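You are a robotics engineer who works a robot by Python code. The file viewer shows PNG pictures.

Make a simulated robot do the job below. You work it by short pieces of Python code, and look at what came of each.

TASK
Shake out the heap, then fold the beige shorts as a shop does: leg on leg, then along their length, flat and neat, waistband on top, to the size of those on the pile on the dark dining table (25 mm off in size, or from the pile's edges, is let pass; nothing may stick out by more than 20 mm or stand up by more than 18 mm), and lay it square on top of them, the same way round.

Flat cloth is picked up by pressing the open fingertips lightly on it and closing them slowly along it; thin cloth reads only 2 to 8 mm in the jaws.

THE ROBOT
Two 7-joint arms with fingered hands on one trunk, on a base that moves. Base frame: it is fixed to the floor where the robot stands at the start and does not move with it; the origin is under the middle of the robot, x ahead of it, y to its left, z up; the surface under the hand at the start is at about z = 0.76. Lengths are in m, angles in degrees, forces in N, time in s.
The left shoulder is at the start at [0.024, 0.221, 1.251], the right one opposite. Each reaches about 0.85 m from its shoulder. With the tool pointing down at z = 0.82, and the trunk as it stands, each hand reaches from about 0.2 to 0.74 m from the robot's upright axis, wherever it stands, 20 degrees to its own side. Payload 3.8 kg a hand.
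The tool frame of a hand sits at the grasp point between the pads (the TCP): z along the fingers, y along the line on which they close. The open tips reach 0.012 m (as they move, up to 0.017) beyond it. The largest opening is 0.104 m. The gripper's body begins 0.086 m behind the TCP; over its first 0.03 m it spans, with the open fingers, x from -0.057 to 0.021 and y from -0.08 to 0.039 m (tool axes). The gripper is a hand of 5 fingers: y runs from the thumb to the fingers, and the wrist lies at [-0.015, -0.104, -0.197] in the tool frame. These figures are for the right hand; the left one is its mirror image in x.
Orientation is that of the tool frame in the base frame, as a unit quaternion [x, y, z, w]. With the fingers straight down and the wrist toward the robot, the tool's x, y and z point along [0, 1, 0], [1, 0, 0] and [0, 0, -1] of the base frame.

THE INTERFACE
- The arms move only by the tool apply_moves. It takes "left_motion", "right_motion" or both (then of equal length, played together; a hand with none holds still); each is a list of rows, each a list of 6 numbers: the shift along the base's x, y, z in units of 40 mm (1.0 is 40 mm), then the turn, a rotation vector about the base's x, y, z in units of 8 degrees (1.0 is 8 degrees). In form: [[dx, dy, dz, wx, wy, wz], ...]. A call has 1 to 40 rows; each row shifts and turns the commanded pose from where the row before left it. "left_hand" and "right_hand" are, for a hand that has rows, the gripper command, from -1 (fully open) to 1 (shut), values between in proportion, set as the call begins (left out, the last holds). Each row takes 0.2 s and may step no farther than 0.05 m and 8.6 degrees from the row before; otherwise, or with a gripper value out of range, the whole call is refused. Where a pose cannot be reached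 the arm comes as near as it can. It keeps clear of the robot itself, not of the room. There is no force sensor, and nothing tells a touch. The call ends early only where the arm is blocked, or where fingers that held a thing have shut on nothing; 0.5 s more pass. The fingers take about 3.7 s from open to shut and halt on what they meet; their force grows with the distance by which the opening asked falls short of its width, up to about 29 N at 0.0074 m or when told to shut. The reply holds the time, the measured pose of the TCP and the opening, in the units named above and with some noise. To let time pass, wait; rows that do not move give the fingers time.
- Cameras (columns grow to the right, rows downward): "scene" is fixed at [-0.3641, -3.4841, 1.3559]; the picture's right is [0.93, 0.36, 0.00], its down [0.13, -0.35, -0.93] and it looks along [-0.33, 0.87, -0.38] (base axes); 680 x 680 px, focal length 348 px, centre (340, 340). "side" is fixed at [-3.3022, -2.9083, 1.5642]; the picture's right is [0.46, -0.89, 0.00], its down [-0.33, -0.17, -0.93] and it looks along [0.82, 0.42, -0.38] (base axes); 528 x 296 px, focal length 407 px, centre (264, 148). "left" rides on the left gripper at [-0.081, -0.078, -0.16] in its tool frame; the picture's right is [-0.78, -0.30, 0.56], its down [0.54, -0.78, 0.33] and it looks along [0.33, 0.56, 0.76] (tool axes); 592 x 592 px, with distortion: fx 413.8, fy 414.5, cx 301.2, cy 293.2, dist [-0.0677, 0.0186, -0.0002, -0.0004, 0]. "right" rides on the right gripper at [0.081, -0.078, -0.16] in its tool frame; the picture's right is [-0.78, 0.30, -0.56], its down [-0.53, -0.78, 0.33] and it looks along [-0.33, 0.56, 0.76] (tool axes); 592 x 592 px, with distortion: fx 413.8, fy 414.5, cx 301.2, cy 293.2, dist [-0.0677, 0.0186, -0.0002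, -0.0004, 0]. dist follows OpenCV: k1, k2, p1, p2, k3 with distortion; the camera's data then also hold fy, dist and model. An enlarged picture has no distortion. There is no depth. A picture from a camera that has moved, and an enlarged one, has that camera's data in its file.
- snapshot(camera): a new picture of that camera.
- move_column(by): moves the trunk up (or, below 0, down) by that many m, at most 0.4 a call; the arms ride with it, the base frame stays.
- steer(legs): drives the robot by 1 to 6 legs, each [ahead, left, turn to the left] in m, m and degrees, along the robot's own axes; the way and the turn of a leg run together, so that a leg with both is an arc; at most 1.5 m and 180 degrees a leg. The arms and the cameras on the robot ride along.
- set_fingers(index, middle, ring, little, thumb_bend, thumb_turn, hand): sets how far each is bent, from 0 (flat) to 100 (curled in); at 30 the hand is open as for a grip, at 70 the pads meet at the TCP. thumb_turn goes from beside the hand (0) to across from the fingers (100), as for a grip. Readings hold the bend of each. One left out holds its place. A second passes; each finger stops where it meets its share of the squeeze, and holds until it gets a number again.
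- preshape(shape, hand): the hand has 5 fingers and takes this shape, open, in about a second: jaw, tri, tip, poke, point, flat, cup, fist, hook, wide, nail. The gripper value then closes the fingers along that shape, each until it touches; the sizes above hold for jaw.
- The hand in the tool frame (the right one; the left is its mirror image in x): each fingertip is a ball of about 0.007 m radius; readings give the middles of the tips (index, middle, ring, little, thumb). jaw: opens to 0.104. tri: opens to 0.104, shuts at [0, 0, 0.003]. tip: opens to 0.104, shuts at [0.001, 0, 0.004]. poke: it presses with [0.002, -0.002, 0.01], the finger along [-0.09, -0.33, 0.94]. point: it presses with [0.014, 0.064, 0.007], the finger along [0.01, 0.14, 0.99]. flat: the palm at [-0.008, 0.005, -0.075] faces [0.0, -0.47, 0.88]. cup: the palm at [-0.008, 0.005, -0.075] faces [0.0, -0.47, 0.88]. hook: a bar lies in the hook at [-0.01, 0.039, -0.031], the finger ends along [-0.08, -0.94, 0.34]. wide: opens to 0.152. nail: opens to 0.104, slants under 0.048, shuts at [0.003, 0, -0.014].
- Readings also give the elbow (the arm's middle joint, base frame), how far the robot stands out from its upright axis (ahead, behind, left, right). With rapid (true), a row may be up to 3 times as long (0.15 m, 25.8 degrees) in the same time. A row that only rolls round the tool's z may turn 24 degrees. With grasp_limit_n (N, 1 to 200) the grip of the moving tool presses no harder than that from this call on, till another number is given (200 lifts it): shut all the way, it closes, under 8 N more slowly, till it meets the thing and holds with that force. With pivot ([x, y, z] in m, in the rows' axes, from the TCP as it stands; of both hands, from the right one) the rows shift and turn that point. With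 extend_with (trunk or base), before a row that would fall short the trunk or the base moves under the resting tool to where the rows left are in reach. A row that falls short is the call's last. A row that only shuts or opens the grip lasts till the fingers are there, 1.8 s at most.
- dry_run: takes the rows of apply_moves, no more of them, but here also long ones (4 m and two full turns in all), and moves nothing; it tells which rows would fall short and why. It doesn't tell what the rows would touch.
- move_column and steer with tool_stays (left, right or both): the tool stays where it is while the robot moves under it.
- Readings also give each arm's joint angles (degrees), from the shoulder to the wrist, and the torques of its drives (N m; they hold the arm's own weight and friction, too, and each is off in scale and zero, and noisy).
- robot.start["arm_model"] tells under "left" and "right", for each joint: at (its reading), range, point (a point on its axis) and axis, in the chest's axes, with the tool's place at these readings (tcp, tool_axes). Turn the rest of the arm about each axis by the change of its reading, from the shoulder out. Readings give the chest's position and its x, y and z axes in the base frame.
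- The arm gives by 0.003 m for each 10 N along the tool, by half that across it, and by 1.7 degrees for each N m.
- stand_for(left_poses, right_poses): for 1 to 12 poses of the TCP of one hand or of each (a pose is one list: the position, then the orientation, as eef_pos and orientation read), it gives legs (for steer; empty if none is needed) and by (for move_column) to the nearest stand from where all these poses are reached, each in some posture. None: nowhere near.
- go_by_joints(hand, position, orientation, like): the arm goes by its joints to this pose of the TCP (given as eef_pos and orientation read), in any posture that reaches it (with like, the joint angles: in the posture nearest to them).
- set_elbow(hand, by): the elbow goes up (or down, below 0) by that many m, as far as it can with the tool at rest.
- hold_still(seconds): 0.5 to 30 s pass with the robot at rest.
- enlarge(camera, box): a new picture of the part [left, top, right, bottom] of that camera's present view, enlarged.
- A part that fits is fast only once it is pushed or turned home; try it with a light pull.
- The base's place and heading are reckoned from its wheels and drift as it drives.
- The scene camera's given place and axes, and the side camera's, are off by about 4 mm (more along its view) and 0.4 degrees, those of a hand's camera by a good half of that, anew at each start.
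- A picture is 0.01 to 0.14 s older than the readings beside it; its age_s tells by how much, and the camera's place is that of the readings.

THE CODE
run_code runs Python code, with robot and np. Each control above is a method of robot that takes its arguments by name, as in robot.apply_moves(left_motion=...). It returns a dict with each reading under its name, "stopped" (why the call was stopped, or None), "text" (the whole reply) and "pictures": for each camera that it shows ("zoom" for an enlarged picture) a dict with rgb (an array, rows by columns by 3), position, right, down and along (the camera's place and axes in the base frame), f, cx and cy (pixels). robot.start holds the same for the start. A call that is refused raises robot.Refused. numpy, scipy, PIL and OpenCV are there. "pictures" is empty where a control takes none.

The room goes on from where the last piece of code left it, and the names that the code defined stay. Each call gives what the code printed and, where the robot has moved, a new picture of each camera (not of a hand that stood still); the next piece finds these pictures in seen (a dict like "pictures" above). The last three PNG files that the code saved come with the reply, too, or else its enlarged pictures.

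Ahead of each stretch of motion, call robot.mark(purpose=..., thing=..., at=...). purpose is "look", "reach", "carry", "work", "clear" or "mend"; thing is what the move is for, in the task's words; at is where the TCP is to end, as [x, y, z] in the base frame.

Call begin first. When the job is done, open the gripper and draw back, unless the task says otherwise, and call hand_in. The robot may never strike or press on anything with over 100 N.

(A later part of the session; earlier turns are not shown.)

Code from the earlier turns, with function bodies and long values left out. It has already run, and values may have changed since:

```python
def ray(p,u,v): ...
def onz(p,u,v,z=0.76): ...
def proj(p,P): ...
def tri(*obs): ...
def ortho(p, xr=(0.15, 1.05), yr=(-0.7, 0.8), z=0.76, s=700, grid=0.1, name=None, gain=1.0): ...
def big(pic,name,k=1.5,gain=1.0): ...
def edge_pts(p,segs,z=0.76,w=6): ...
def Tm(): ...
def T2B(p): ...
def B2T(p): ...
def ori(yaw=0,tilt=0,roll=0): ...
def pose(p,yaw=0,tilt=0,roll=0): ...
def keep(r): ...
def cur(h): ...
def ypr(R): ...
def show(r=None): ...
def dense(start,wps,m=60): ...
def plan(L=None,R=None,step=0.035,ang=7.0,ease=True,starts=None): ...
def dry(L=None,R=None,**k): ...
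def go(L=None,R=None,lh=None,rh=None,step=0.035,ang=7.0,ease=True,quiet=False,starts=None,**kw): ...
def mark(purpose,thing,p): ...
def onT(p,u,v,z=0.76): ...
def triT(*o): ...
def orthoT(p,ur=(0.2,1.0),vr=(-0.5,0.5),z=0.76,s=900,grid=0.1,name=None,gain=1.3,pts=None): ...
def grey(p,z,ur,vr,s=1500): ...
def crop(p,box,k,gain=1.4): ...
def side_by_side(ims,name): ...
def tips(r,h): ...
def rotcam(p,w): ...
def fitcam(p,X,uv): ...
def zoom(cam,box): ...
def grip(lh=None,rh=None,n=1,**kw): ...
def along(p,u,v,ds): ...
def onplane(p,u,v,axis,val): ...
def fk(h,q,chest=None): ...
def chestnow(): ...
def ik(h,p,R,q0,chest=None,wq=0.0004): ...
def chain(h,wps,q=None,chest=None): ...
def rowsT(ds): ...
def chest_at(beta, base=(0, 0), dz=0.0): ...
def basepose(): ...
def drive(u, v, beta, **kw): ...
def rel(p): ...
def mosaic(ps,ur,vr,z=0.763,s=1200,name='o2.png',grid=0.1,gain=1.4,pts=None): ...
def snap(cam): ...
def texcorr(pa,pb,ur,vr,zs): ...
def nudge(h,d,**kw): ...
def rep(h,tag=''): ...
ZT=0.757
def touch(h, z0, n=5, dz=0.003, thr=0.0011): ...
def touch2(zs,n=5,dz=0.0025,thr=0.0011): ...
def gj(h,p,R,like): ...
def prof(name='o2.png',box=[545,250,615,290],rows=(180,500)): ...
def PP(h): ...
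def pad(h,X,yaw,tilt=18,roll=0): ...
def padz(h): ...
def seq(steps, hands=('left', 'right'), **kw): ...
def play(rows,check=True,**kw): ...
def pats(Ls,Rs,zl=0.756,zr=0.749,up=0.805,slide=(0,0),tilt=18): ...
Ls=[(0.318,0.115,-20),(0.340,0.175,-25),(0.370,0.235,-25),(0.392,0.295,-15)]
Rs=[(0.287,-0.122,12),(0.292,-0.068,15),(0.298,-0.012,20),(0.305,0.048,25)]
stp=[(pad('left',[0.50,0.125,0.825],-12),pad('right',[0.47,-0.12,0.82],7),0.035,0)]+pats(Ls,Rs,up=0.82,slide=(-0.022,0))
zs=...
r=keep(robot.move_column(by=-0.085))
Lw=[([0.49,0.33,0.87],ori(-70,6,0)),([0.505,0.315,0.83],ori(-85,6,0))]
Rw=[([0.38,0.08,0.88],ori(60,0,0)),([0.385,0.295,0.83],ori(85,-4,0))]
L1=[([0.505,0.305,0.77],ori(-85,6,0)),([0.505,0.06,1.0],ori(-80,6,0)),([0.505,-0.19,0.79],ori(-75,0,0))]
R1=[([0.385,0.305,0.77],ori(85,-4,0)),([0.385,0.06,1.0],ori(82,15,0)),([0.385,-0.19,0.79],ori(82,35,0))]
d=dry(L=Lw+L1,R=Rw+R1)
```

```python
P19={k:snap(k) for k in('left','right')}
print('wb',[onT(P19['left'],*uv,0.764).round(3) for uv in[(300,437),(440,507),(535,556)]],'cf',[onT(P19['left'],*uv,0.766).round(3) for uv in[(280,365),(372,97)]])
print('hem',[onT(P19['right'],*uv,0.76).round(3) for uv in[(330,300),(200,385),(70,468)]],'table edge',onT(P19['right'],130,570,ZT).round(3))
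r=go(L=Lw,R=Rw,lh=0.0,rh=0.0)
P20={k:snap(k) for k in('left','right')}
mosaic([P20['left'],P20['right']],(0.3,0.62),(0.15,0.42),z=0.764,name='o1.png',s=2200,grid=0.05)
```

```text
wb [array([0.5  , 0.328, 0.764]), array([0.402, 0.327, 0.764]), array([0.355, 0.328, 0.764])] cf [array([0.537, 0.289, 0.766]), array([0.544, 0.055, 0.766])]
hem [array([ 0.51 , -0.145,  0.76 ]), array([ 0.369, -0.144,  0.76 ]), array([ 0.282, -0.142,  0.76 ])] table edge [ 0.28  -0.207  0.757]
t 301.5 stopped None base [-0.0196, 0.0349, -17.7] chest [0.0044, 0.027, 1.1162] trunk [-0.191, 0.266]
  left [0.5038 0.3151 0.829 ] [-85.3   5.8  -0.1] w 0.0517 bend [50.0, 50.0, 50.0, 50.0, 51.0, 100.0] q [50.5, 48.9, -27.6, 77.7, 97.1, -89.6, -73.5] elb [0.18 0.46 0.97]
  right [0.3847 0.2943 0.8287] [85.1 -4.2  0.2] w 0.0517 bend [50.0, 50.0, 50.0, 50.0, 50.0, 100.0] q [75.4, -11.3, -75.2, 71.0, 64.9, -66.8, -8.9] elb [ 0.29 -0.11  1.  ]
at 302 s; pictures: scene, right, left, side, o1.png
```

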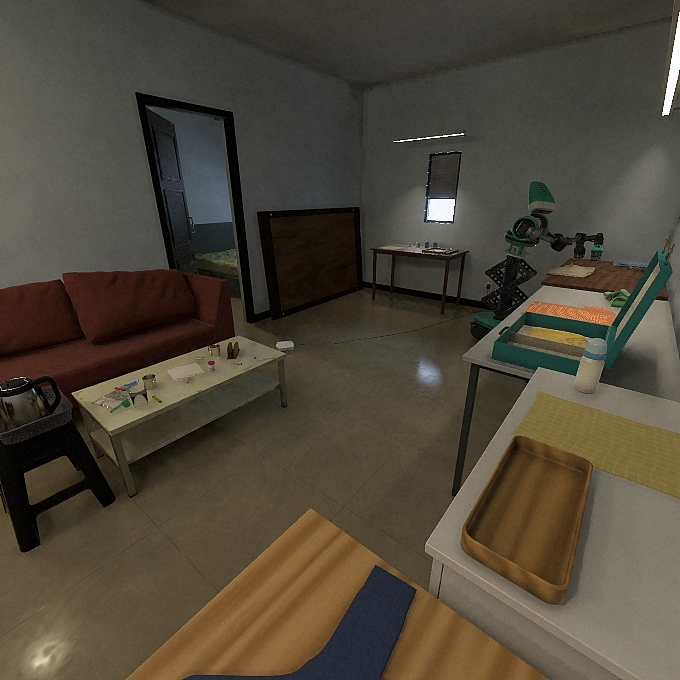

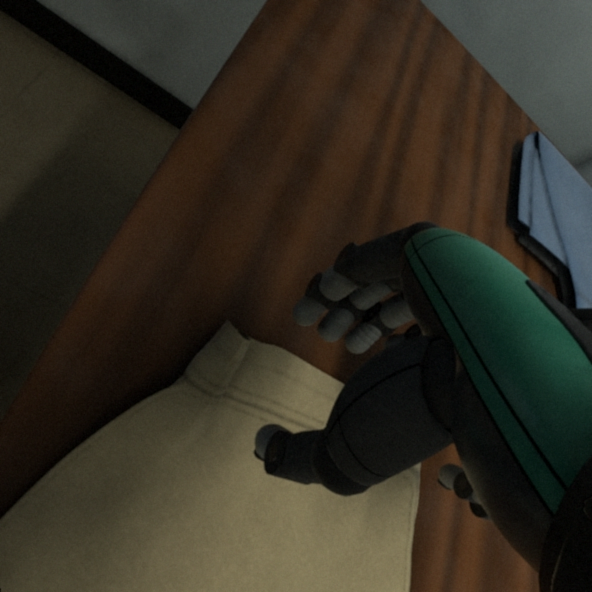

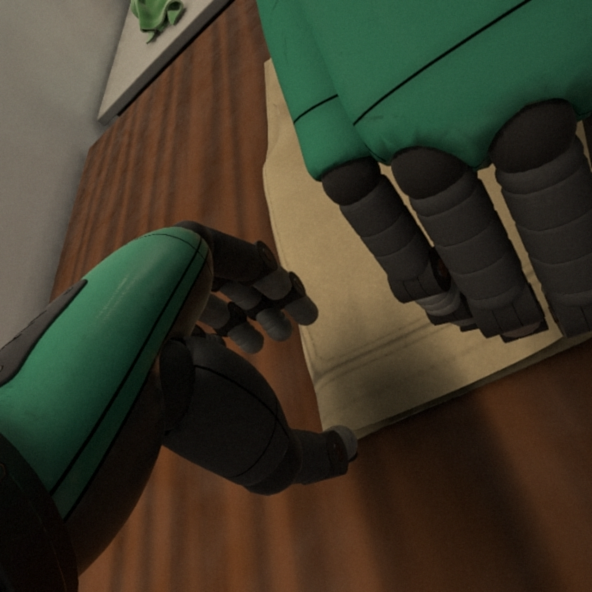

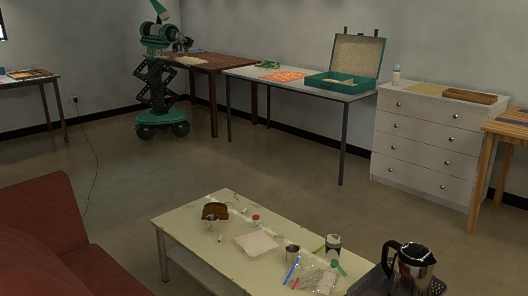

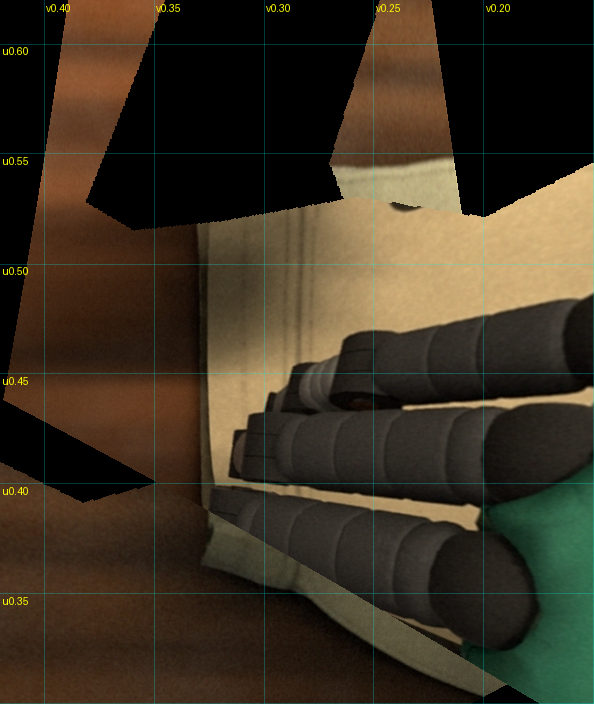

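```python
r=go(L=[([0.505,0.308,0.777],ori(-86,6,0))],R=[([0.388,0.306,0.774],ori(86,-4,0))],step=0.025,quiet=True)
rep('left');rep('right')
zs_=touch2({'left':cur('left')[0][2],'right':cur('right')[0][2]},dz=0.003,thr=0.0016)
zl=zoom('left',[190,240,450,500]);zr=zoom('right',[150,240,410,500])
side_by_side([crop(zl,(0,0,592,592),1,1.9),crop(zr,(0,0,592,592),1,2.4)],'o1.png')
```

```text
[0.5053 0.308  0.7765] [-85.8   6.   -0.2] tipz [0.7754 0.7756 0.7804 0.7921 0.7697] tq [12.46, 6.22, 6.59, 4.25, 0.67, 0.23, 0.05] w 0.0517
 [0.3885 0.3059 0.7749] [85.9 -4.  -0.2] tipz [0.7678 0.7684 0.7732 0.7851 0.7747] tq [13.71, -3.8, 6.69, 1.95, -0.07, 0.78, -0.1] w 0.0517
l 0.7735 [0.5051 0.308  0.7754] [-85.8   5.8  -0.1] tipz [0.7742 0.7743 0.7792 0.7909 0.7687] tq [11.78, 4.9, 5.25, 3.07, 0.39, 0.13, -0.05] w 0.0523
r 0.7719 [0.3887 0.3065 0.7718] [85.9 -3.8 -0. ] tipz [0.7648 0.7654 0.7702 0.782  0.7715] tq [13.99, -3.89, 6.37, 2.57, -0.09, 0.76, -0.03] w 0.0517
r 0.7689 [0.3883 0.3065 0.7695] [85.7 -3.8 -0.2] tipz [0.7625 0.7631 0.7679 0.7798 0.7692] tq [12.4, -3.12, 5.85, 2.65, -0.03, 0.55, -0.07] w 0.0517
r 0.7659 [0.3886 0.3071 0.7692] [85.7 -3.5 -0.2] tipz [0.7637 0.763  0.7679 0.7798 0.7687] tq [10.87, -3.0, 3.97, 2.24, -0.02, 0.06, -0.09] w 0.0517
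at 305 s; pictures: scene, right, left, side, o1.png
```

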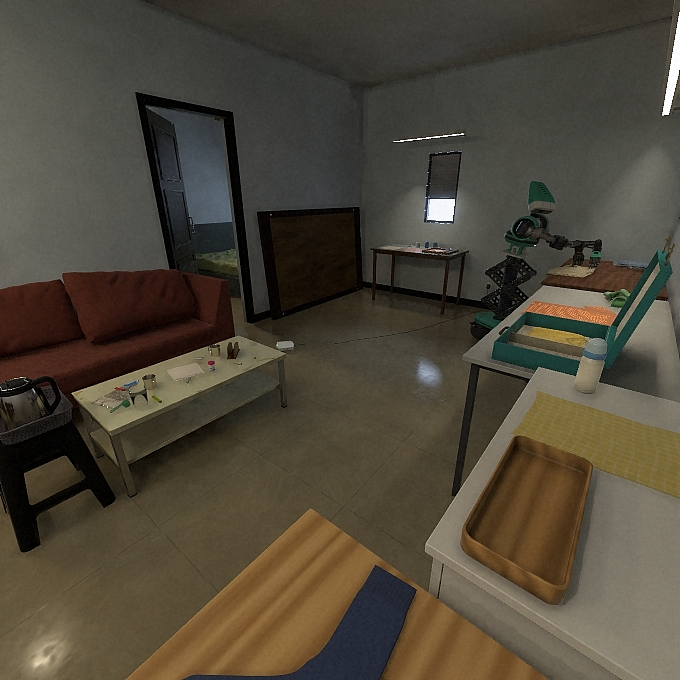

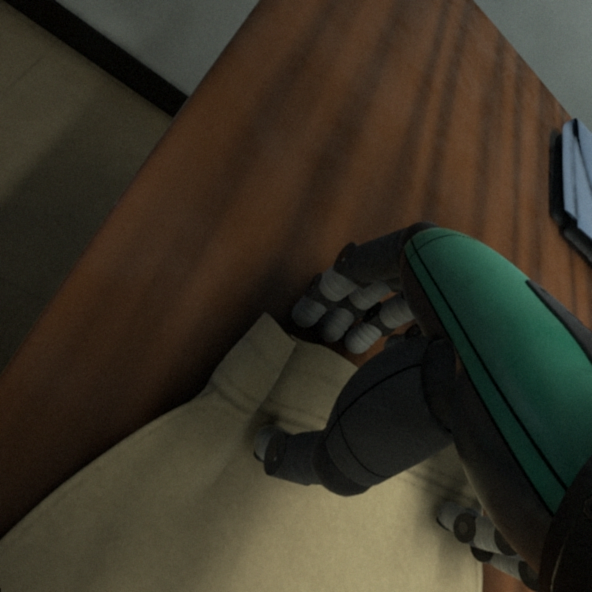

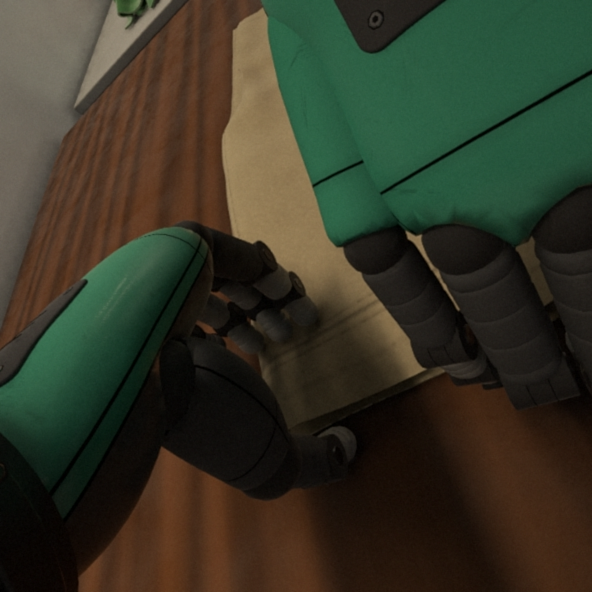

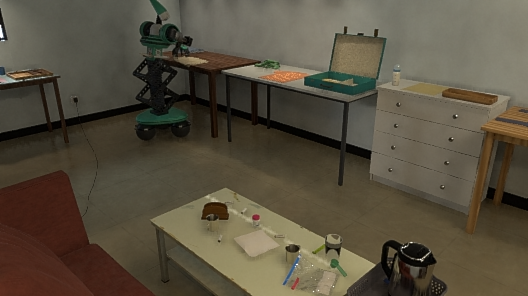

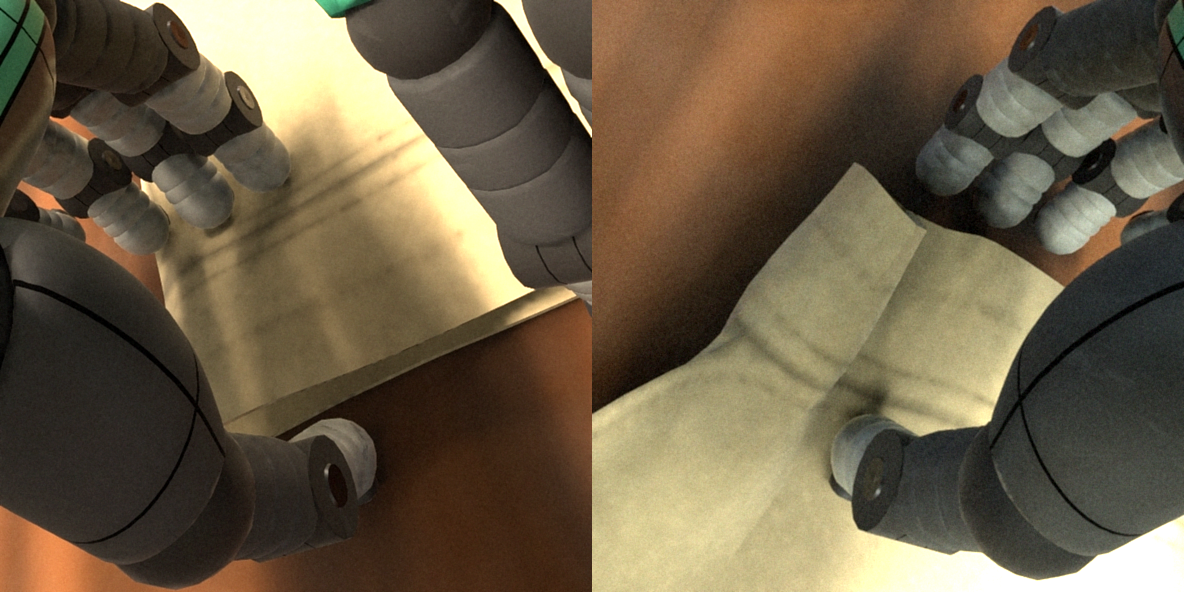

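```python
import inspect
show()
```

```text
t 304.9 stopped None base [-0.0196, 0.0349, -17.7] chest [0.0036, 0.027, 1.1161] trunk [-0.191, 0.266]
  left [0.5053 0.3078 0.7752] [-85.8   5.8  -0.1] w 0.0521 bend [50.0, 50.0, 50.0, 50.0, 50.0, 100.0] q [47.6, 45.9, -29.4, 73.4, 94.9, -85.7, -78.9] elb [0.18 0.45 0.95]
  right [0.3886 0.3071 0.7692] [85.7 -3.5 -0.2] w 0.0517 bend [51.0, 50.0, 50.0, 50.0, 50.0, 100.0] q [77.7, -13.5, -87.3, 62.2, 73.1, -53.7, -12.1] elb [ 0.29 -0.1   1.  ]
at 305 s; pictures: none, as the robot has not moved
```

```python
mark('work','beige shorts, waistband: fold along their length',(0.445,0.30,0.81))
r=grip(lh=1,rh=1,n=8);show(r)
pl,Rl=cur('left');pr,Rr=cur('right')
r=go(L=[((0.505,0.300,0.812),ori(-86,6,0))],R=[((0.3886,0.299,0.806),ori(86,-2,0))],step=0.012)
prof('p.png',[545,240,615,290],None) if False else None
```

```text
t 309.2 stopped None base [-0.0196, 0.035, -17.7] chest [0.003, 0.0266, 1.1162] trunk [-0.191, 0.266]
  left [0.5045 0.3068 0.7778] [-85.8   6.    0. ] w 0.0 bend [65.0, 71.0, 72.0, 72.0, 70.0, 100.0] q [47.7, 46.0, -29.3, 73.6, 95.1, -85.8, -78.8] elb [0.18 0.45 0.95]
  right [0.388  0.3058 0.7694] [85.9 -4.  -0.3] w 0.0 bend [71.0, 71.0, 72.0, 72.0, 62.0, 100.0] q [77.9, -13.6, -87.4, 62.1, 73.1, -54.3, -12.1] elb [ 0.29 -0.1   1.  ]
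t 311.4 stopped None base [-0.0196, 0.035, -17.7] chest [0.0047, 0.027, 1.1161] trunk [-0.191, 0.266]
  left [0.5056 0.3014 0.8086] [-85.8   5.9  -0.2] w 0.0 bend [66.0, 71.0, 72.0, 72.0, 70.0, 100.0] q [49.4, 46.8, -28.5, 77.0, 95.5, -87.8, -74.4] elb [0.19 0.45 0.96]
  right [0.3881 0.2997 0.8029] [86.1 -1.9  0.6] w 0.0 bend [70.0, 71.0, 72.0, 72.0, 62.0, 100.0] q [79.7, -9.9, -84.4, 68.6, 73.8, -56.2, -10.2] elb [ 0.3  -0.11  1.01]
at 311 s; pictures: scene, right, left, side
```

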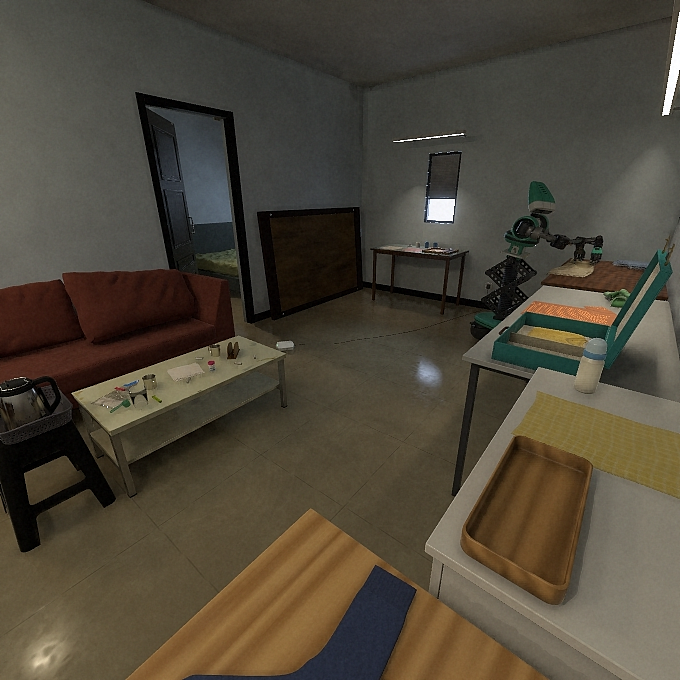

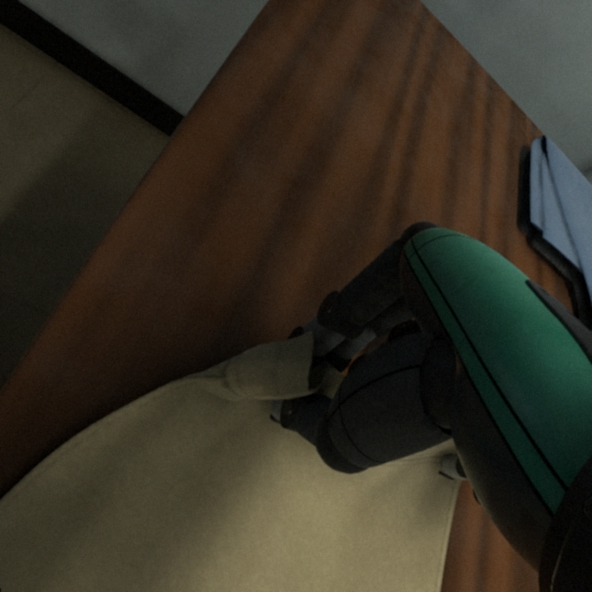

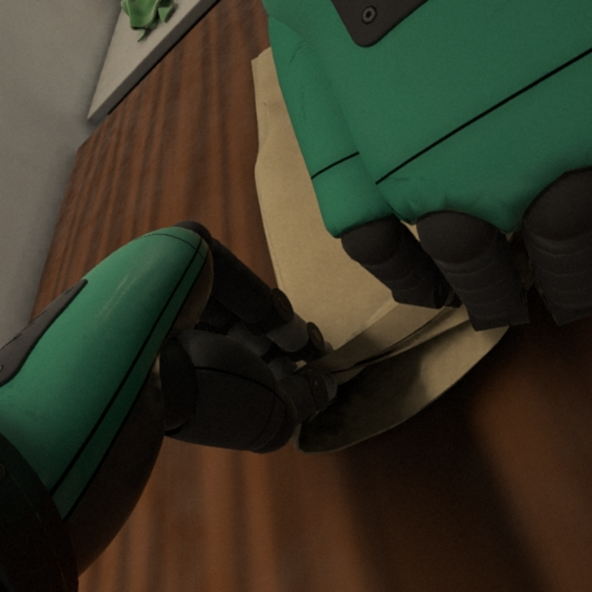

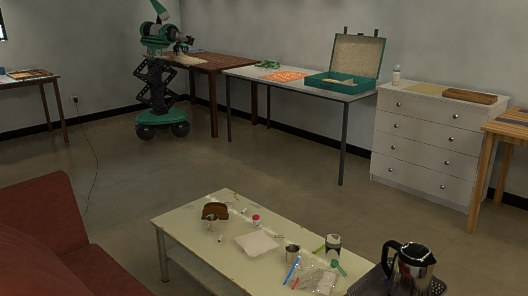

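```python
zl=zoom('left',[260,270,540,480]);big(zl,'a.png',1.4,2.2) if True else None
zr=zoom('right',[160,280,500,560]);big(zr,'b.png',1.4,2.0)
prof('c.png',[545,240,615,290],(150,500))
```

```text
at 311 s; pictures: a.png, b.png, c.png
```

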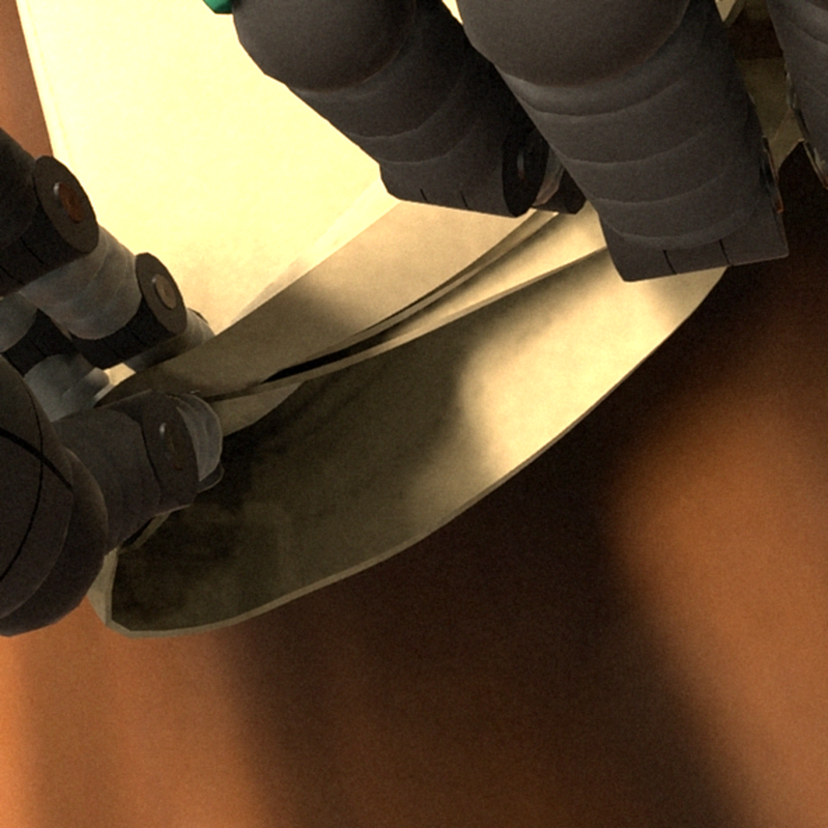

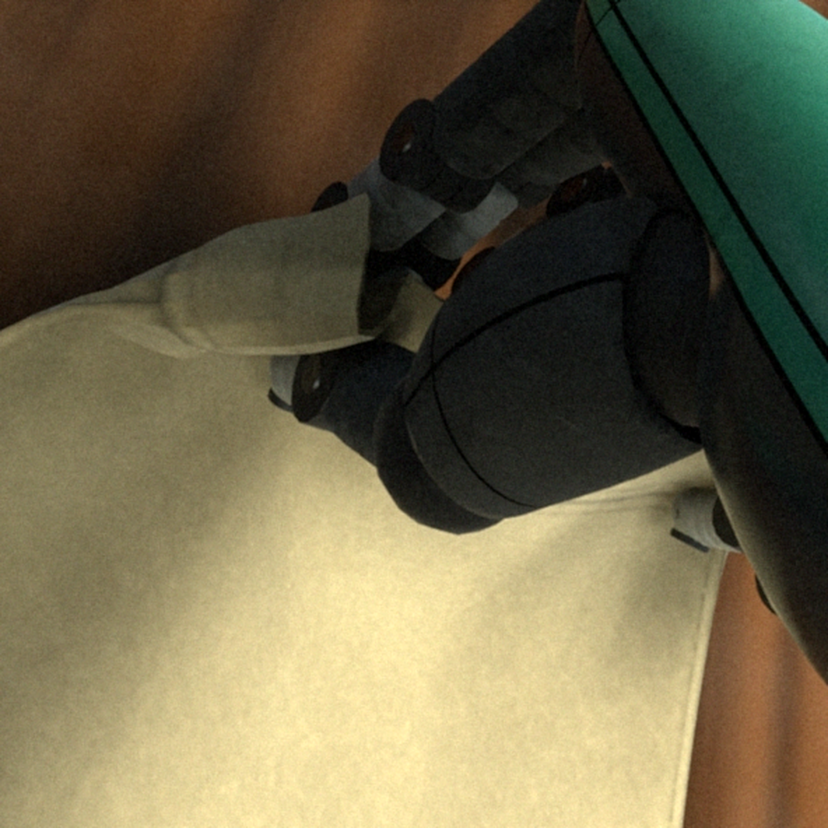

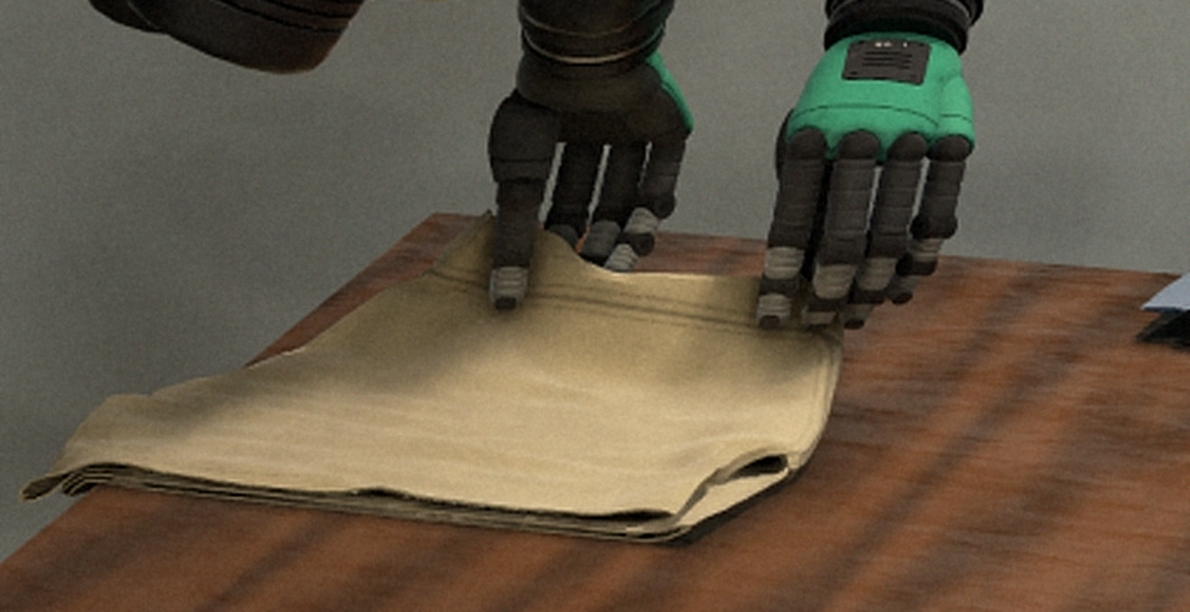

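```python
path=[(0.24,0.885),(0.15,0.945),(0.05,0.965),(-0.05,0.94),(-0.125,0.875)]
Ly=[(-85,6),(-83,6),(-80,5),(-78,3),(-76,0)]
Ry=[(85,2),(84,8),(82,15),(82,24),(82,31)]
Lw=[((0.505,v,z+0.003),ori(a,b,0)) for (v,z),(a,b) in zip(path,Ly)]
Rw=[((0.387,v,z-0.002),ori(a,b,0)) for (v,z),(a,b) in zip(path,Ry)]
d=dry(Lw,Rw,step=0.025)
if 'every row' in d['text']:
    mark('work','beige shorts, waistband: fold along their length',(0.445,-0.125,0.875))
    r=go(Lw,Rw,step=0.025)
    prof('c.png',[545,235,615,290],(130,530))
```

```text
dry 22 every row is in reach
left fingertips at the last pose, as now bent (base frame): [[0.435, -0.28, 0.873], [0.454, -0.279, 0.875], [0.469, -0.277, 0.877], [0.484, -0.28, 0.89], [0.441, -0.268, 0.876]]
right fingertips at the last pose, as now bent (base frame): [[0.326, -0.232, 0.87], [0.342, -0.239, 0.869], [0.355, -0.25, 0.873], [0.366, -0.261, 0.884], [0.325, -0.25, 0.863]]
t 316.3 stopped None base [-0.0196, 0.035, -17.7] chest [0.0045, 0.0268, 1.1163] trunk [-0.191, 0.266]
  left [ 0.5055 -0.1255  0.877 ] [-76.2   0.2   0.2] w 0.0 bend [66.0, 71.0, 72.0, 72.0, 70.0, 100.0] q [73.2, 1.7, -57.5, 73.1, 64.7, -72.8, -19.4] elb [0.3  0.23 0.99]
  right [ 0.3866 -0.1252  0.8722] [82.  31.1 -0.3] w 0.0 bend [70.0, 71.0, 72.0, 72.0, 64.0, 100.0] q [43.6, 79.5, -50.1, 116.1, 144.5, -46.1, -84.2] elb [ 0.09 -0.48  1.06]
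at 316 s; pictures: scene, right, left, side, c.png
```

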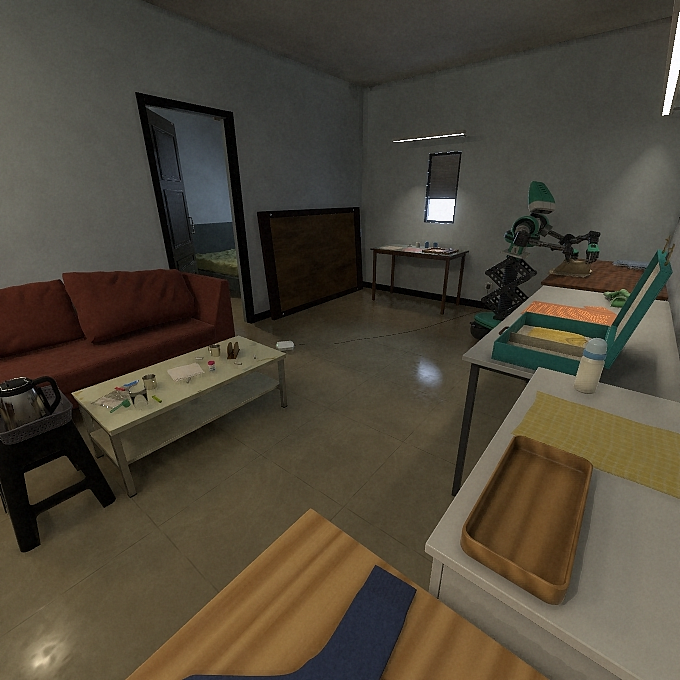

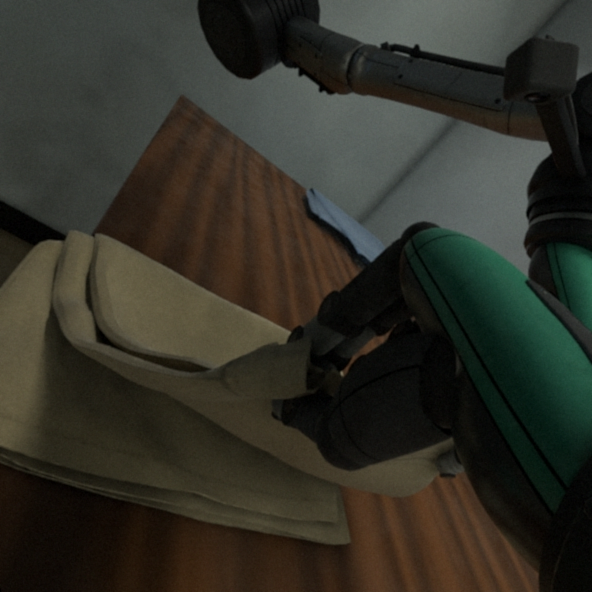

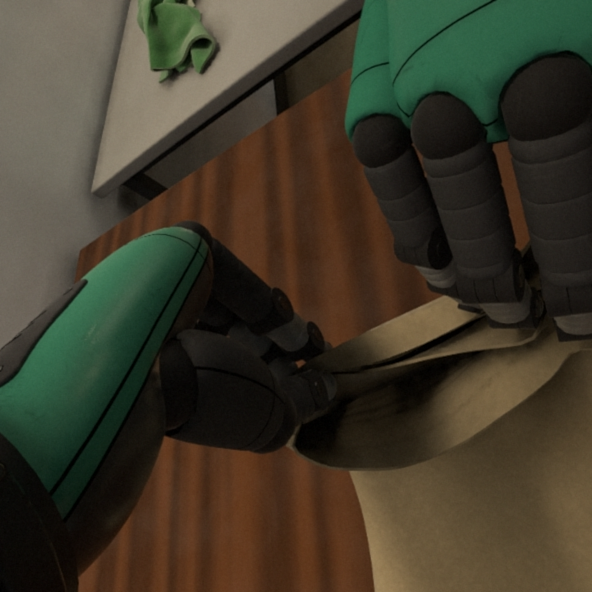

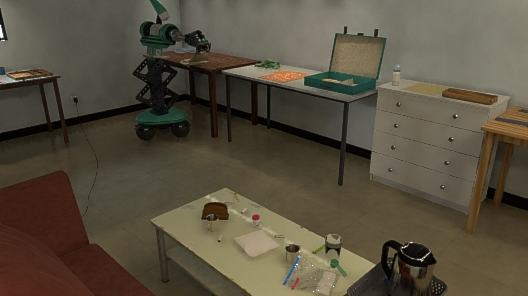

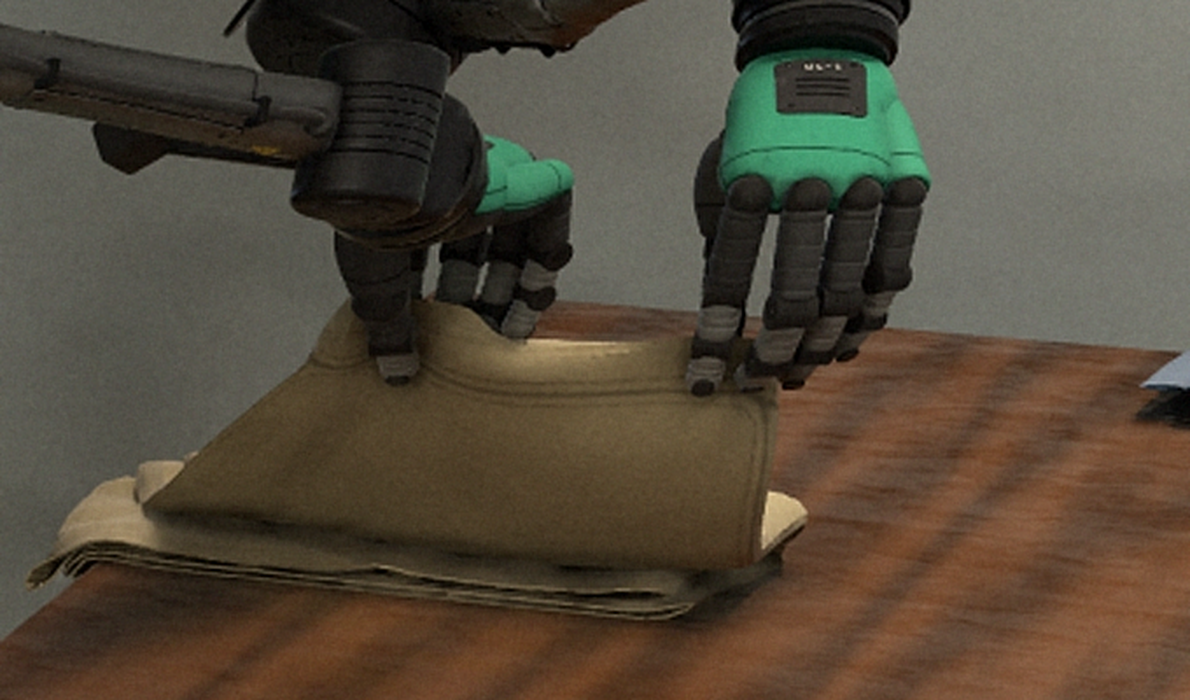

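```python
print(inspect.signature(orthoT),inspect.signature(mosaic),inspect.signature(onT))
PR=seen['right'];PL=seen['left']
big(PR,'a.png',1.8,1.8)
orthoT(PR,(0.15,0.7),(-0.3,0.25),0.768,1800,'b.png',0.05) 
zs=zoom('side',[160,40,222,76]);big(zs,'c.png',2,1.5)
```

```text
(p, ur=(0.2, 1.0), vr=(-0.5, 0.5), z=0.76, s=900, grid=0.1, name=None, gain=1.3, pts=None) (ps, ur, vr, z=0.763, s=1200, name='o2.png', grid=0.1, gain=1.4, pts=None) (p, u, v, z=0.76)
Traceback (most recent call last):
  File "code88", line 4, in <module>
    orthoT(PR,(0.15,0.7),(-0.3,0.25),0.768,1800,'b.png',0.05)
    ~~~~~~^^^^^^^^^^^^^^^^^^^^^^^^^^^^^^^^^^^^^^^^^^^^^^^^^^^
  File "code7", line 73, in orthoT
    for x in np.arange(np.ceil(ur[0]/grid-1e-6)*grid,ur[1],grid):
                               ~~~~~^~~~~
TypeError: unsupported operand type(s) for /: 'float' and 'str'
at 316 s; pictures: a.png
```

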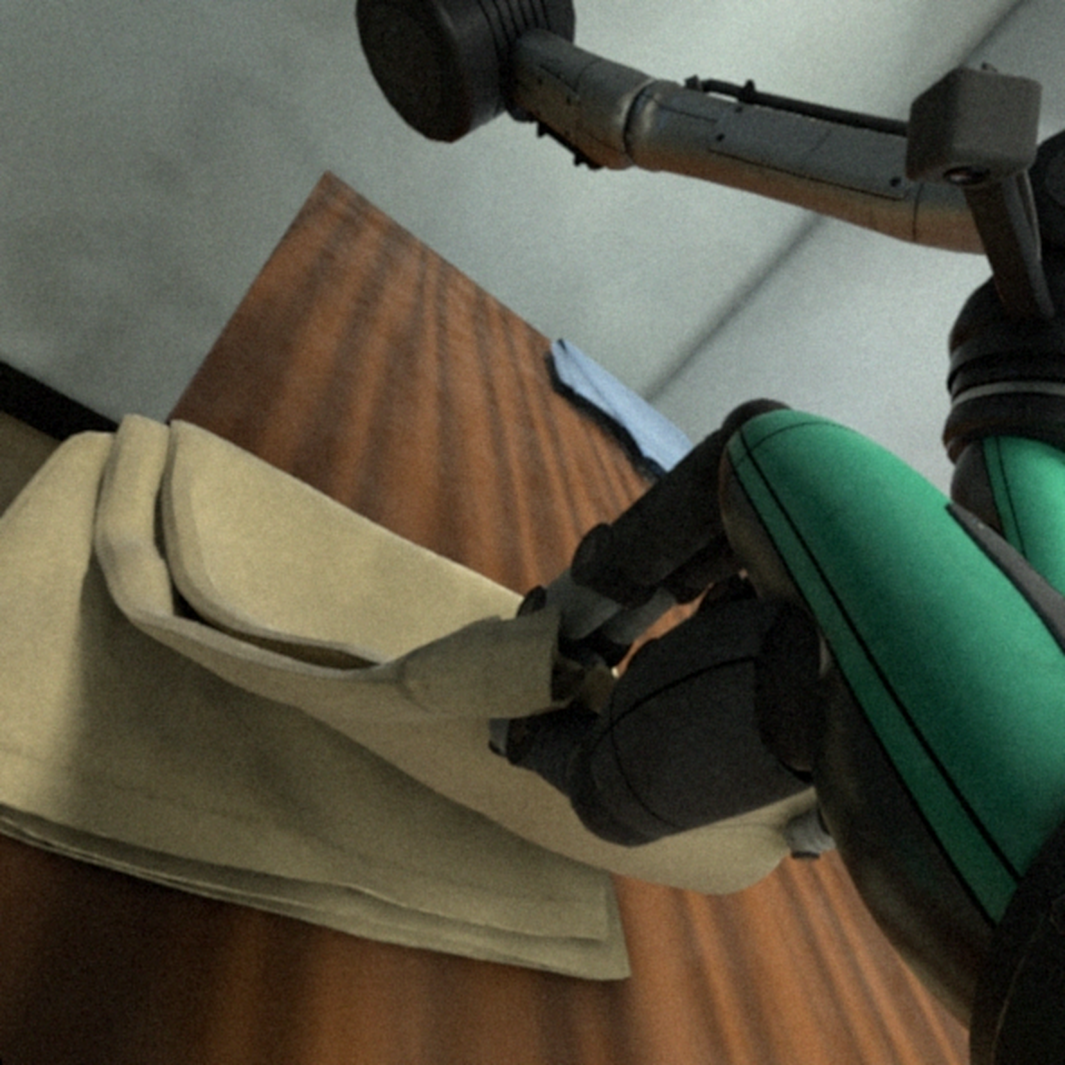

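```python
orthoT(PR,(0.15,0.7),(-0.3,0.25),0.765,1800,0.05,'b.png',1.7) 
for n,(x,y,z) in dict(hem_in=(630/1.8,975/1.8,0.759),hem_in_top=(606/1.8,938/1.8,0.768),hem_left=(0,825/1.8,0.76),fold_a=(178/1.8,420/1.8,0.78),fold_b=(520/1.8,595/1.8,0.78),fold_c=(130/1.8,415/1.8,0.78)).items(): print(n,np.round(onT(PR,x,y,z),3))
zs=zoom('side',[160,40,222,76]);big(zs,'c.png',2,1.5)
```

```text
hem_in [ 0.531 -0.128  0.759]
hem_in_top [ 0.512 -0.12   0.768]
hem_left [ 0.298 -0.133  0.76 ]
fold_a [0.288 0.055 0.78 ]
fold_b [0.487 0.065 0.78 ]
fold_c [0.271 0.04  0.78 ]
at 316 s; pictures: b.png, c.png
```

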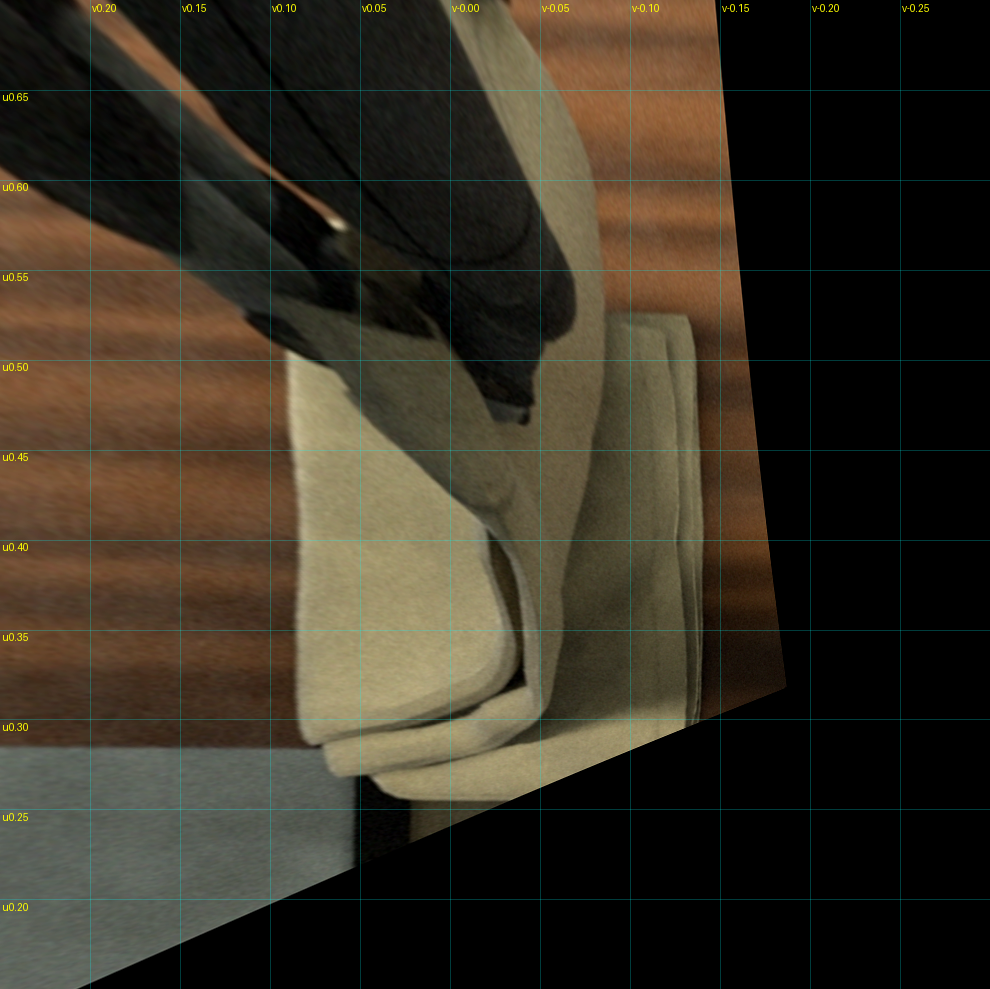

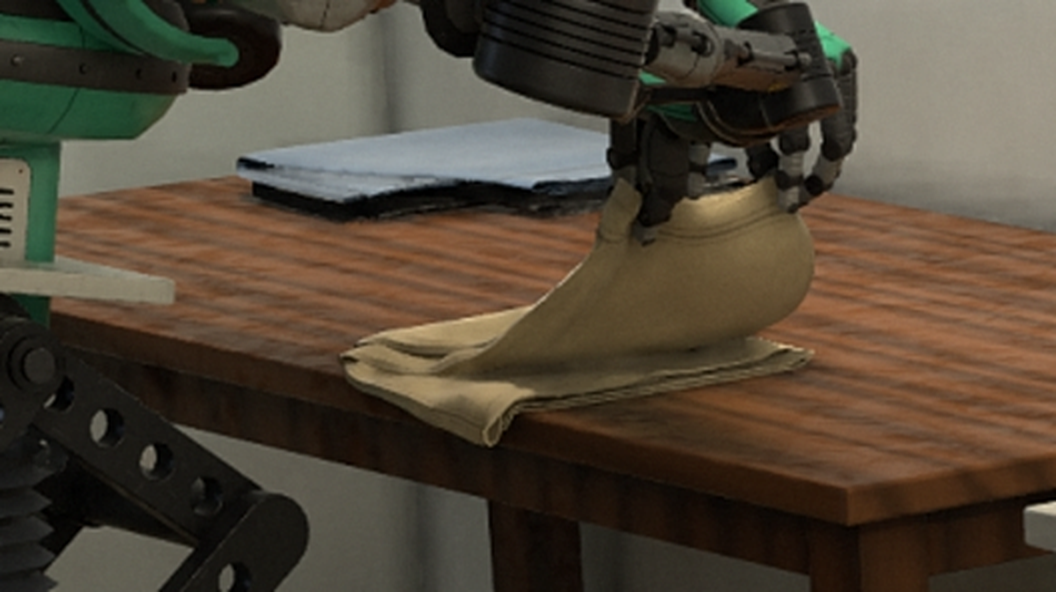

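```python
print([ (j['range']) for j in robot.start['arm_model']['left']['joints']] if 'joints' in robot.start['arm_model']['left'] else robot.start['arm_model']['left'].keys())
for tl,tr in ((-10,42),(-20,48),(-30,52)):
    Lw=[((0.505,-0.158,0.83),ori(-74,tl/2,0)),((0.505,-0.178,0.787),ori(-72,tl,0)),((0.505,-0.25,0.80),ori(-72,tl/2,0))]
    Rw=[((0.387,-0.158,0.825),ori(82,(31+tr)/2,0)),((0.387,-0.178,0.782),ori(82,tr,0)),((0.387,-0.25,0.795),ori(82,tr,0))]
    d=dry(Lw[:2],Rw[:2],step=0.02)
    d=dry(Lw,Rw,step=0.02)
```

```text
dict_keys(['at', 'range', 'point', 'axis', 'slides', 'tcp', 'tool_axes'])
dry 7 every row is in reach
left fingertips at the last pose, as now bent (base frame): [[0.419, -0.33, 0.782], [0.438, -0.327, 0.784], [0.453, -0.324, 0.787], [0.468, -0.329, 0.799], [0.424, -0.317, 0.787]]
right fingertips at the last pose, as now bent (base frame): [[0.311, -0.282, 0.781], [0.327, -0.288, 0.779], [0.339, -0.301, 0.782], [0.349, -0.313, 0.793], [0.311, -0.298, 0.771]]
dry 10 left hand would fall short: row 9, 10 (row 9: joint 2 at its end (1 is at the shoulder); short by 0.014 m and 1.0 degrees; the last pose is in reach with the trunk moved by -0.15 m; with extend_with the robot looks for a place from which the rows are in reach)
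left fingertips at the last pose, as now bent (base frame): [[0.397, -0.398, 0.795], [0.416, -0.396, 0.797], [0.431, -0.393, 0.799], [0.446, -0.396, 0.812], [0.402, -0.386, 0.799]]
right fingertips at the last pose, as now bent (base frame): [[0.288, -0.351, 0.794], [0.304, -0.357, 0.792], [0.317, -0.369, 0.795], [0.327, -0.381, 0.806], [0.289, -0.366, 0.784]]
dry 7 left hand would fall short: row 7 (row 7: joint 2 at its end (1 is at the shoulder); short by 0.008 m and 2.0 degrees; the last pose is in reach with the trunk moved by -0.15 m; with extend_with the robot looks for a place from which the rows are in reach)
left fingertips at the last pose, as now bent (base frame): [[0.419, -0.329, 0.781], [0.438, -0.326, 0.784], [0.453, -0.324, 0.787], [0.468, -0.33, 0.798], [0.424, -0.317, 0.788]]
right fingertips at the last pose, as now bent (base frame): [[0.311, -0.282, 0.781], [0.327, -0.288, 0.78], [0.339, -0.301, 0.782], [0.349, -0.314, 0.792], [0.311, -0.297, 0.77]]
dry 10 left hand would fall short: row 6, 7, 8, 9, 10 (row 6: joint 2 at its end (1 is at the shoulder); short by 0.009 m and 2.0 degrees; the last pose is in reach with the trunk moved by -0.1 m; with extend_with the robot looks for a place from which the rows are in reach)
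left fingertips at the last pose, as now bent (base frame): [[0.397, -0.398, 0.795], [0.416, -0.395, 0.797], [0.431, -0.393, 0.799], [0.446, -0.397, 0.812], [0.402, -0.386, 0.8]]
right fingertips at the last pose, as now bent (base frame): [[0.289, -0.35, 0.794], [0.305, -0.356, 0.793], [0.317, -0.369, 0.795], [0.327, -0.382, 0.805], [0.289, -0.365, 0.783]]
dry 7 left hand would fall short: row 5, 6, 7 (row 5: joint 2 at its end (1 is at the shoulder); short by 0.004 m and 1.0 degrees; no clear posture reaches the last pose from here; it does with the base 0.071 m ahead and -0.071 to the left; it does with the tool turned by [-30.0, 0.0, 0.0] degrees about the base axes; with extend_with the robot looks for a place from which the rows are in reach)
left fingertips at the last pose, as now bent (base frame): [[0.419, -0.327, 0.78], [0.438, -0.326, 0.784], [0.453, -0.324, 0.787], [0.468, -0.332, 0.797], [0.424, -0.318, 0.79]]
right fingertips at the last pose, as now bent (base frame): [[0.311, -0.282, 0.781], [0.327, -0.288, 0.78], [0.339, -0.301, 0.782], [0.348, -0.314, 0.791], [0.312, -0.296, 0.769]]
dry 10 left hand would fall short: row 5, 6, 10 (row 5: joint 2 at its end (1 is at the shoulder); short by 0.014 m and 4.0 degrees; no clear posture reaches the last pose from here; it does with the base 0.1 m ahead and 0.0 to the left and the trunk moved by -0.15; it does with the tool turned by [-30.0, 0.0, 0.0] degrees about the base axes; with extend_with the robot looks for a place from which the rows are in reach)
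left fingertips at the last pose, as now bent (base frame): [[0.397, -0.397, 0.794], [0.416, -0.395, 0.797], [0.431, -0.393, 0.799], [0.446, -0.398, 0.811], [0.402, -0.386, 0.8]]
right fingertips at the last pose, as now bent (base frame): [[0.289, -0.35, 0.794], [0.305, -0.356, 0.793], [0.317, -0.369, 0.795], [0.326, -0.383, 0.804], [0.29, -0.364, 0.782]]
at 316 s; pictures: scene, side
```

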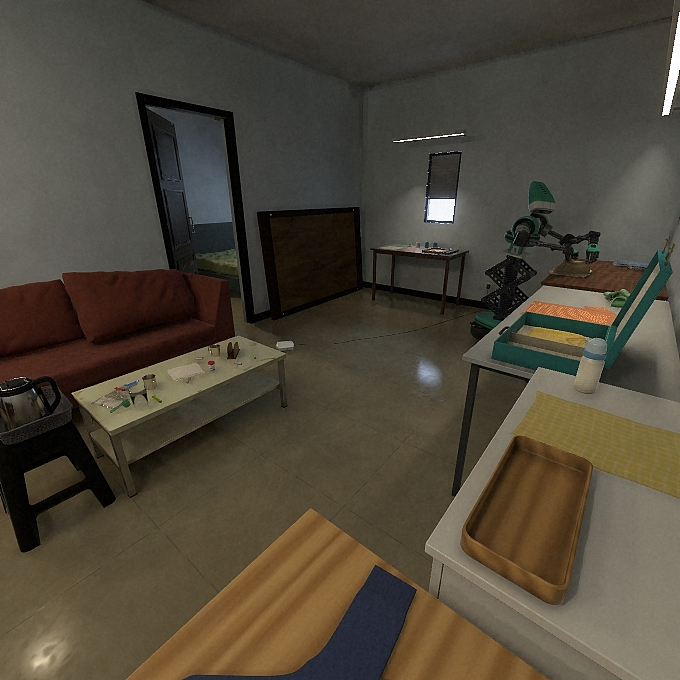

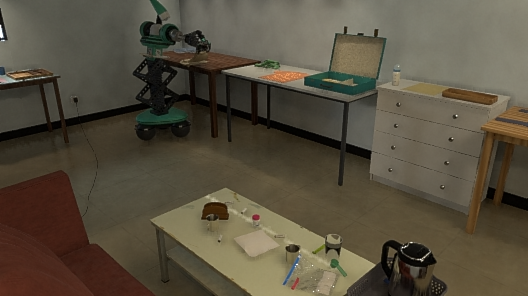

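```python
Lw=[((0.505,-0.155,0.83),ori(-74,-4,0)),((0.505,-0.174,0.786),ori(-73,-8,0))]
Rw=[((0.387,-0.155,0.827),ori(82,35,0)),((0.387,-0.176,0.784),ori(82,38,0))]
mark('work','beige shorts, waistband: lay it down beyond the hems',(0.445,-0.175,0.785))
r=go(Lw,Rw,step=0.02)
prof('c.png',[545,240,615,290],(130,530))
zs=zoom('side',[160,44,222,76]);big(zs,'b.png',2,1.5)
```

```text
t 318.2 stopped None base [-0.0196, 0.035, -17.7] chest [0.0044, 0.0269, 1.1161] trunk [-0.191, 0.266]
  left [ 0.5044 -0.1742  0.7872] [-72.9  -8.    0.2] w 0.0 bend [66.0, 71.0, 72.0, 72.0, 70.0, 100.0] q [81.5, -10.4, -80.0, 49.7, 74.9, -59.8, -16.6] elb [0.3  0.17 1.02]
  right [ 0.3872 -0.1757  0.7842] [82.  37.8 -0. ] w 0.0 bend [70.0, 71.0, 72.0, 72.0, 64.0, 100.0] q [32.4, 74.1, -50.7, 98.5, 157.2, -56.0, -109.6] elb [ 0.09 -0.47  1.02]
at 318 s; pictures: scene, right, left, side, c.png, b.png
```

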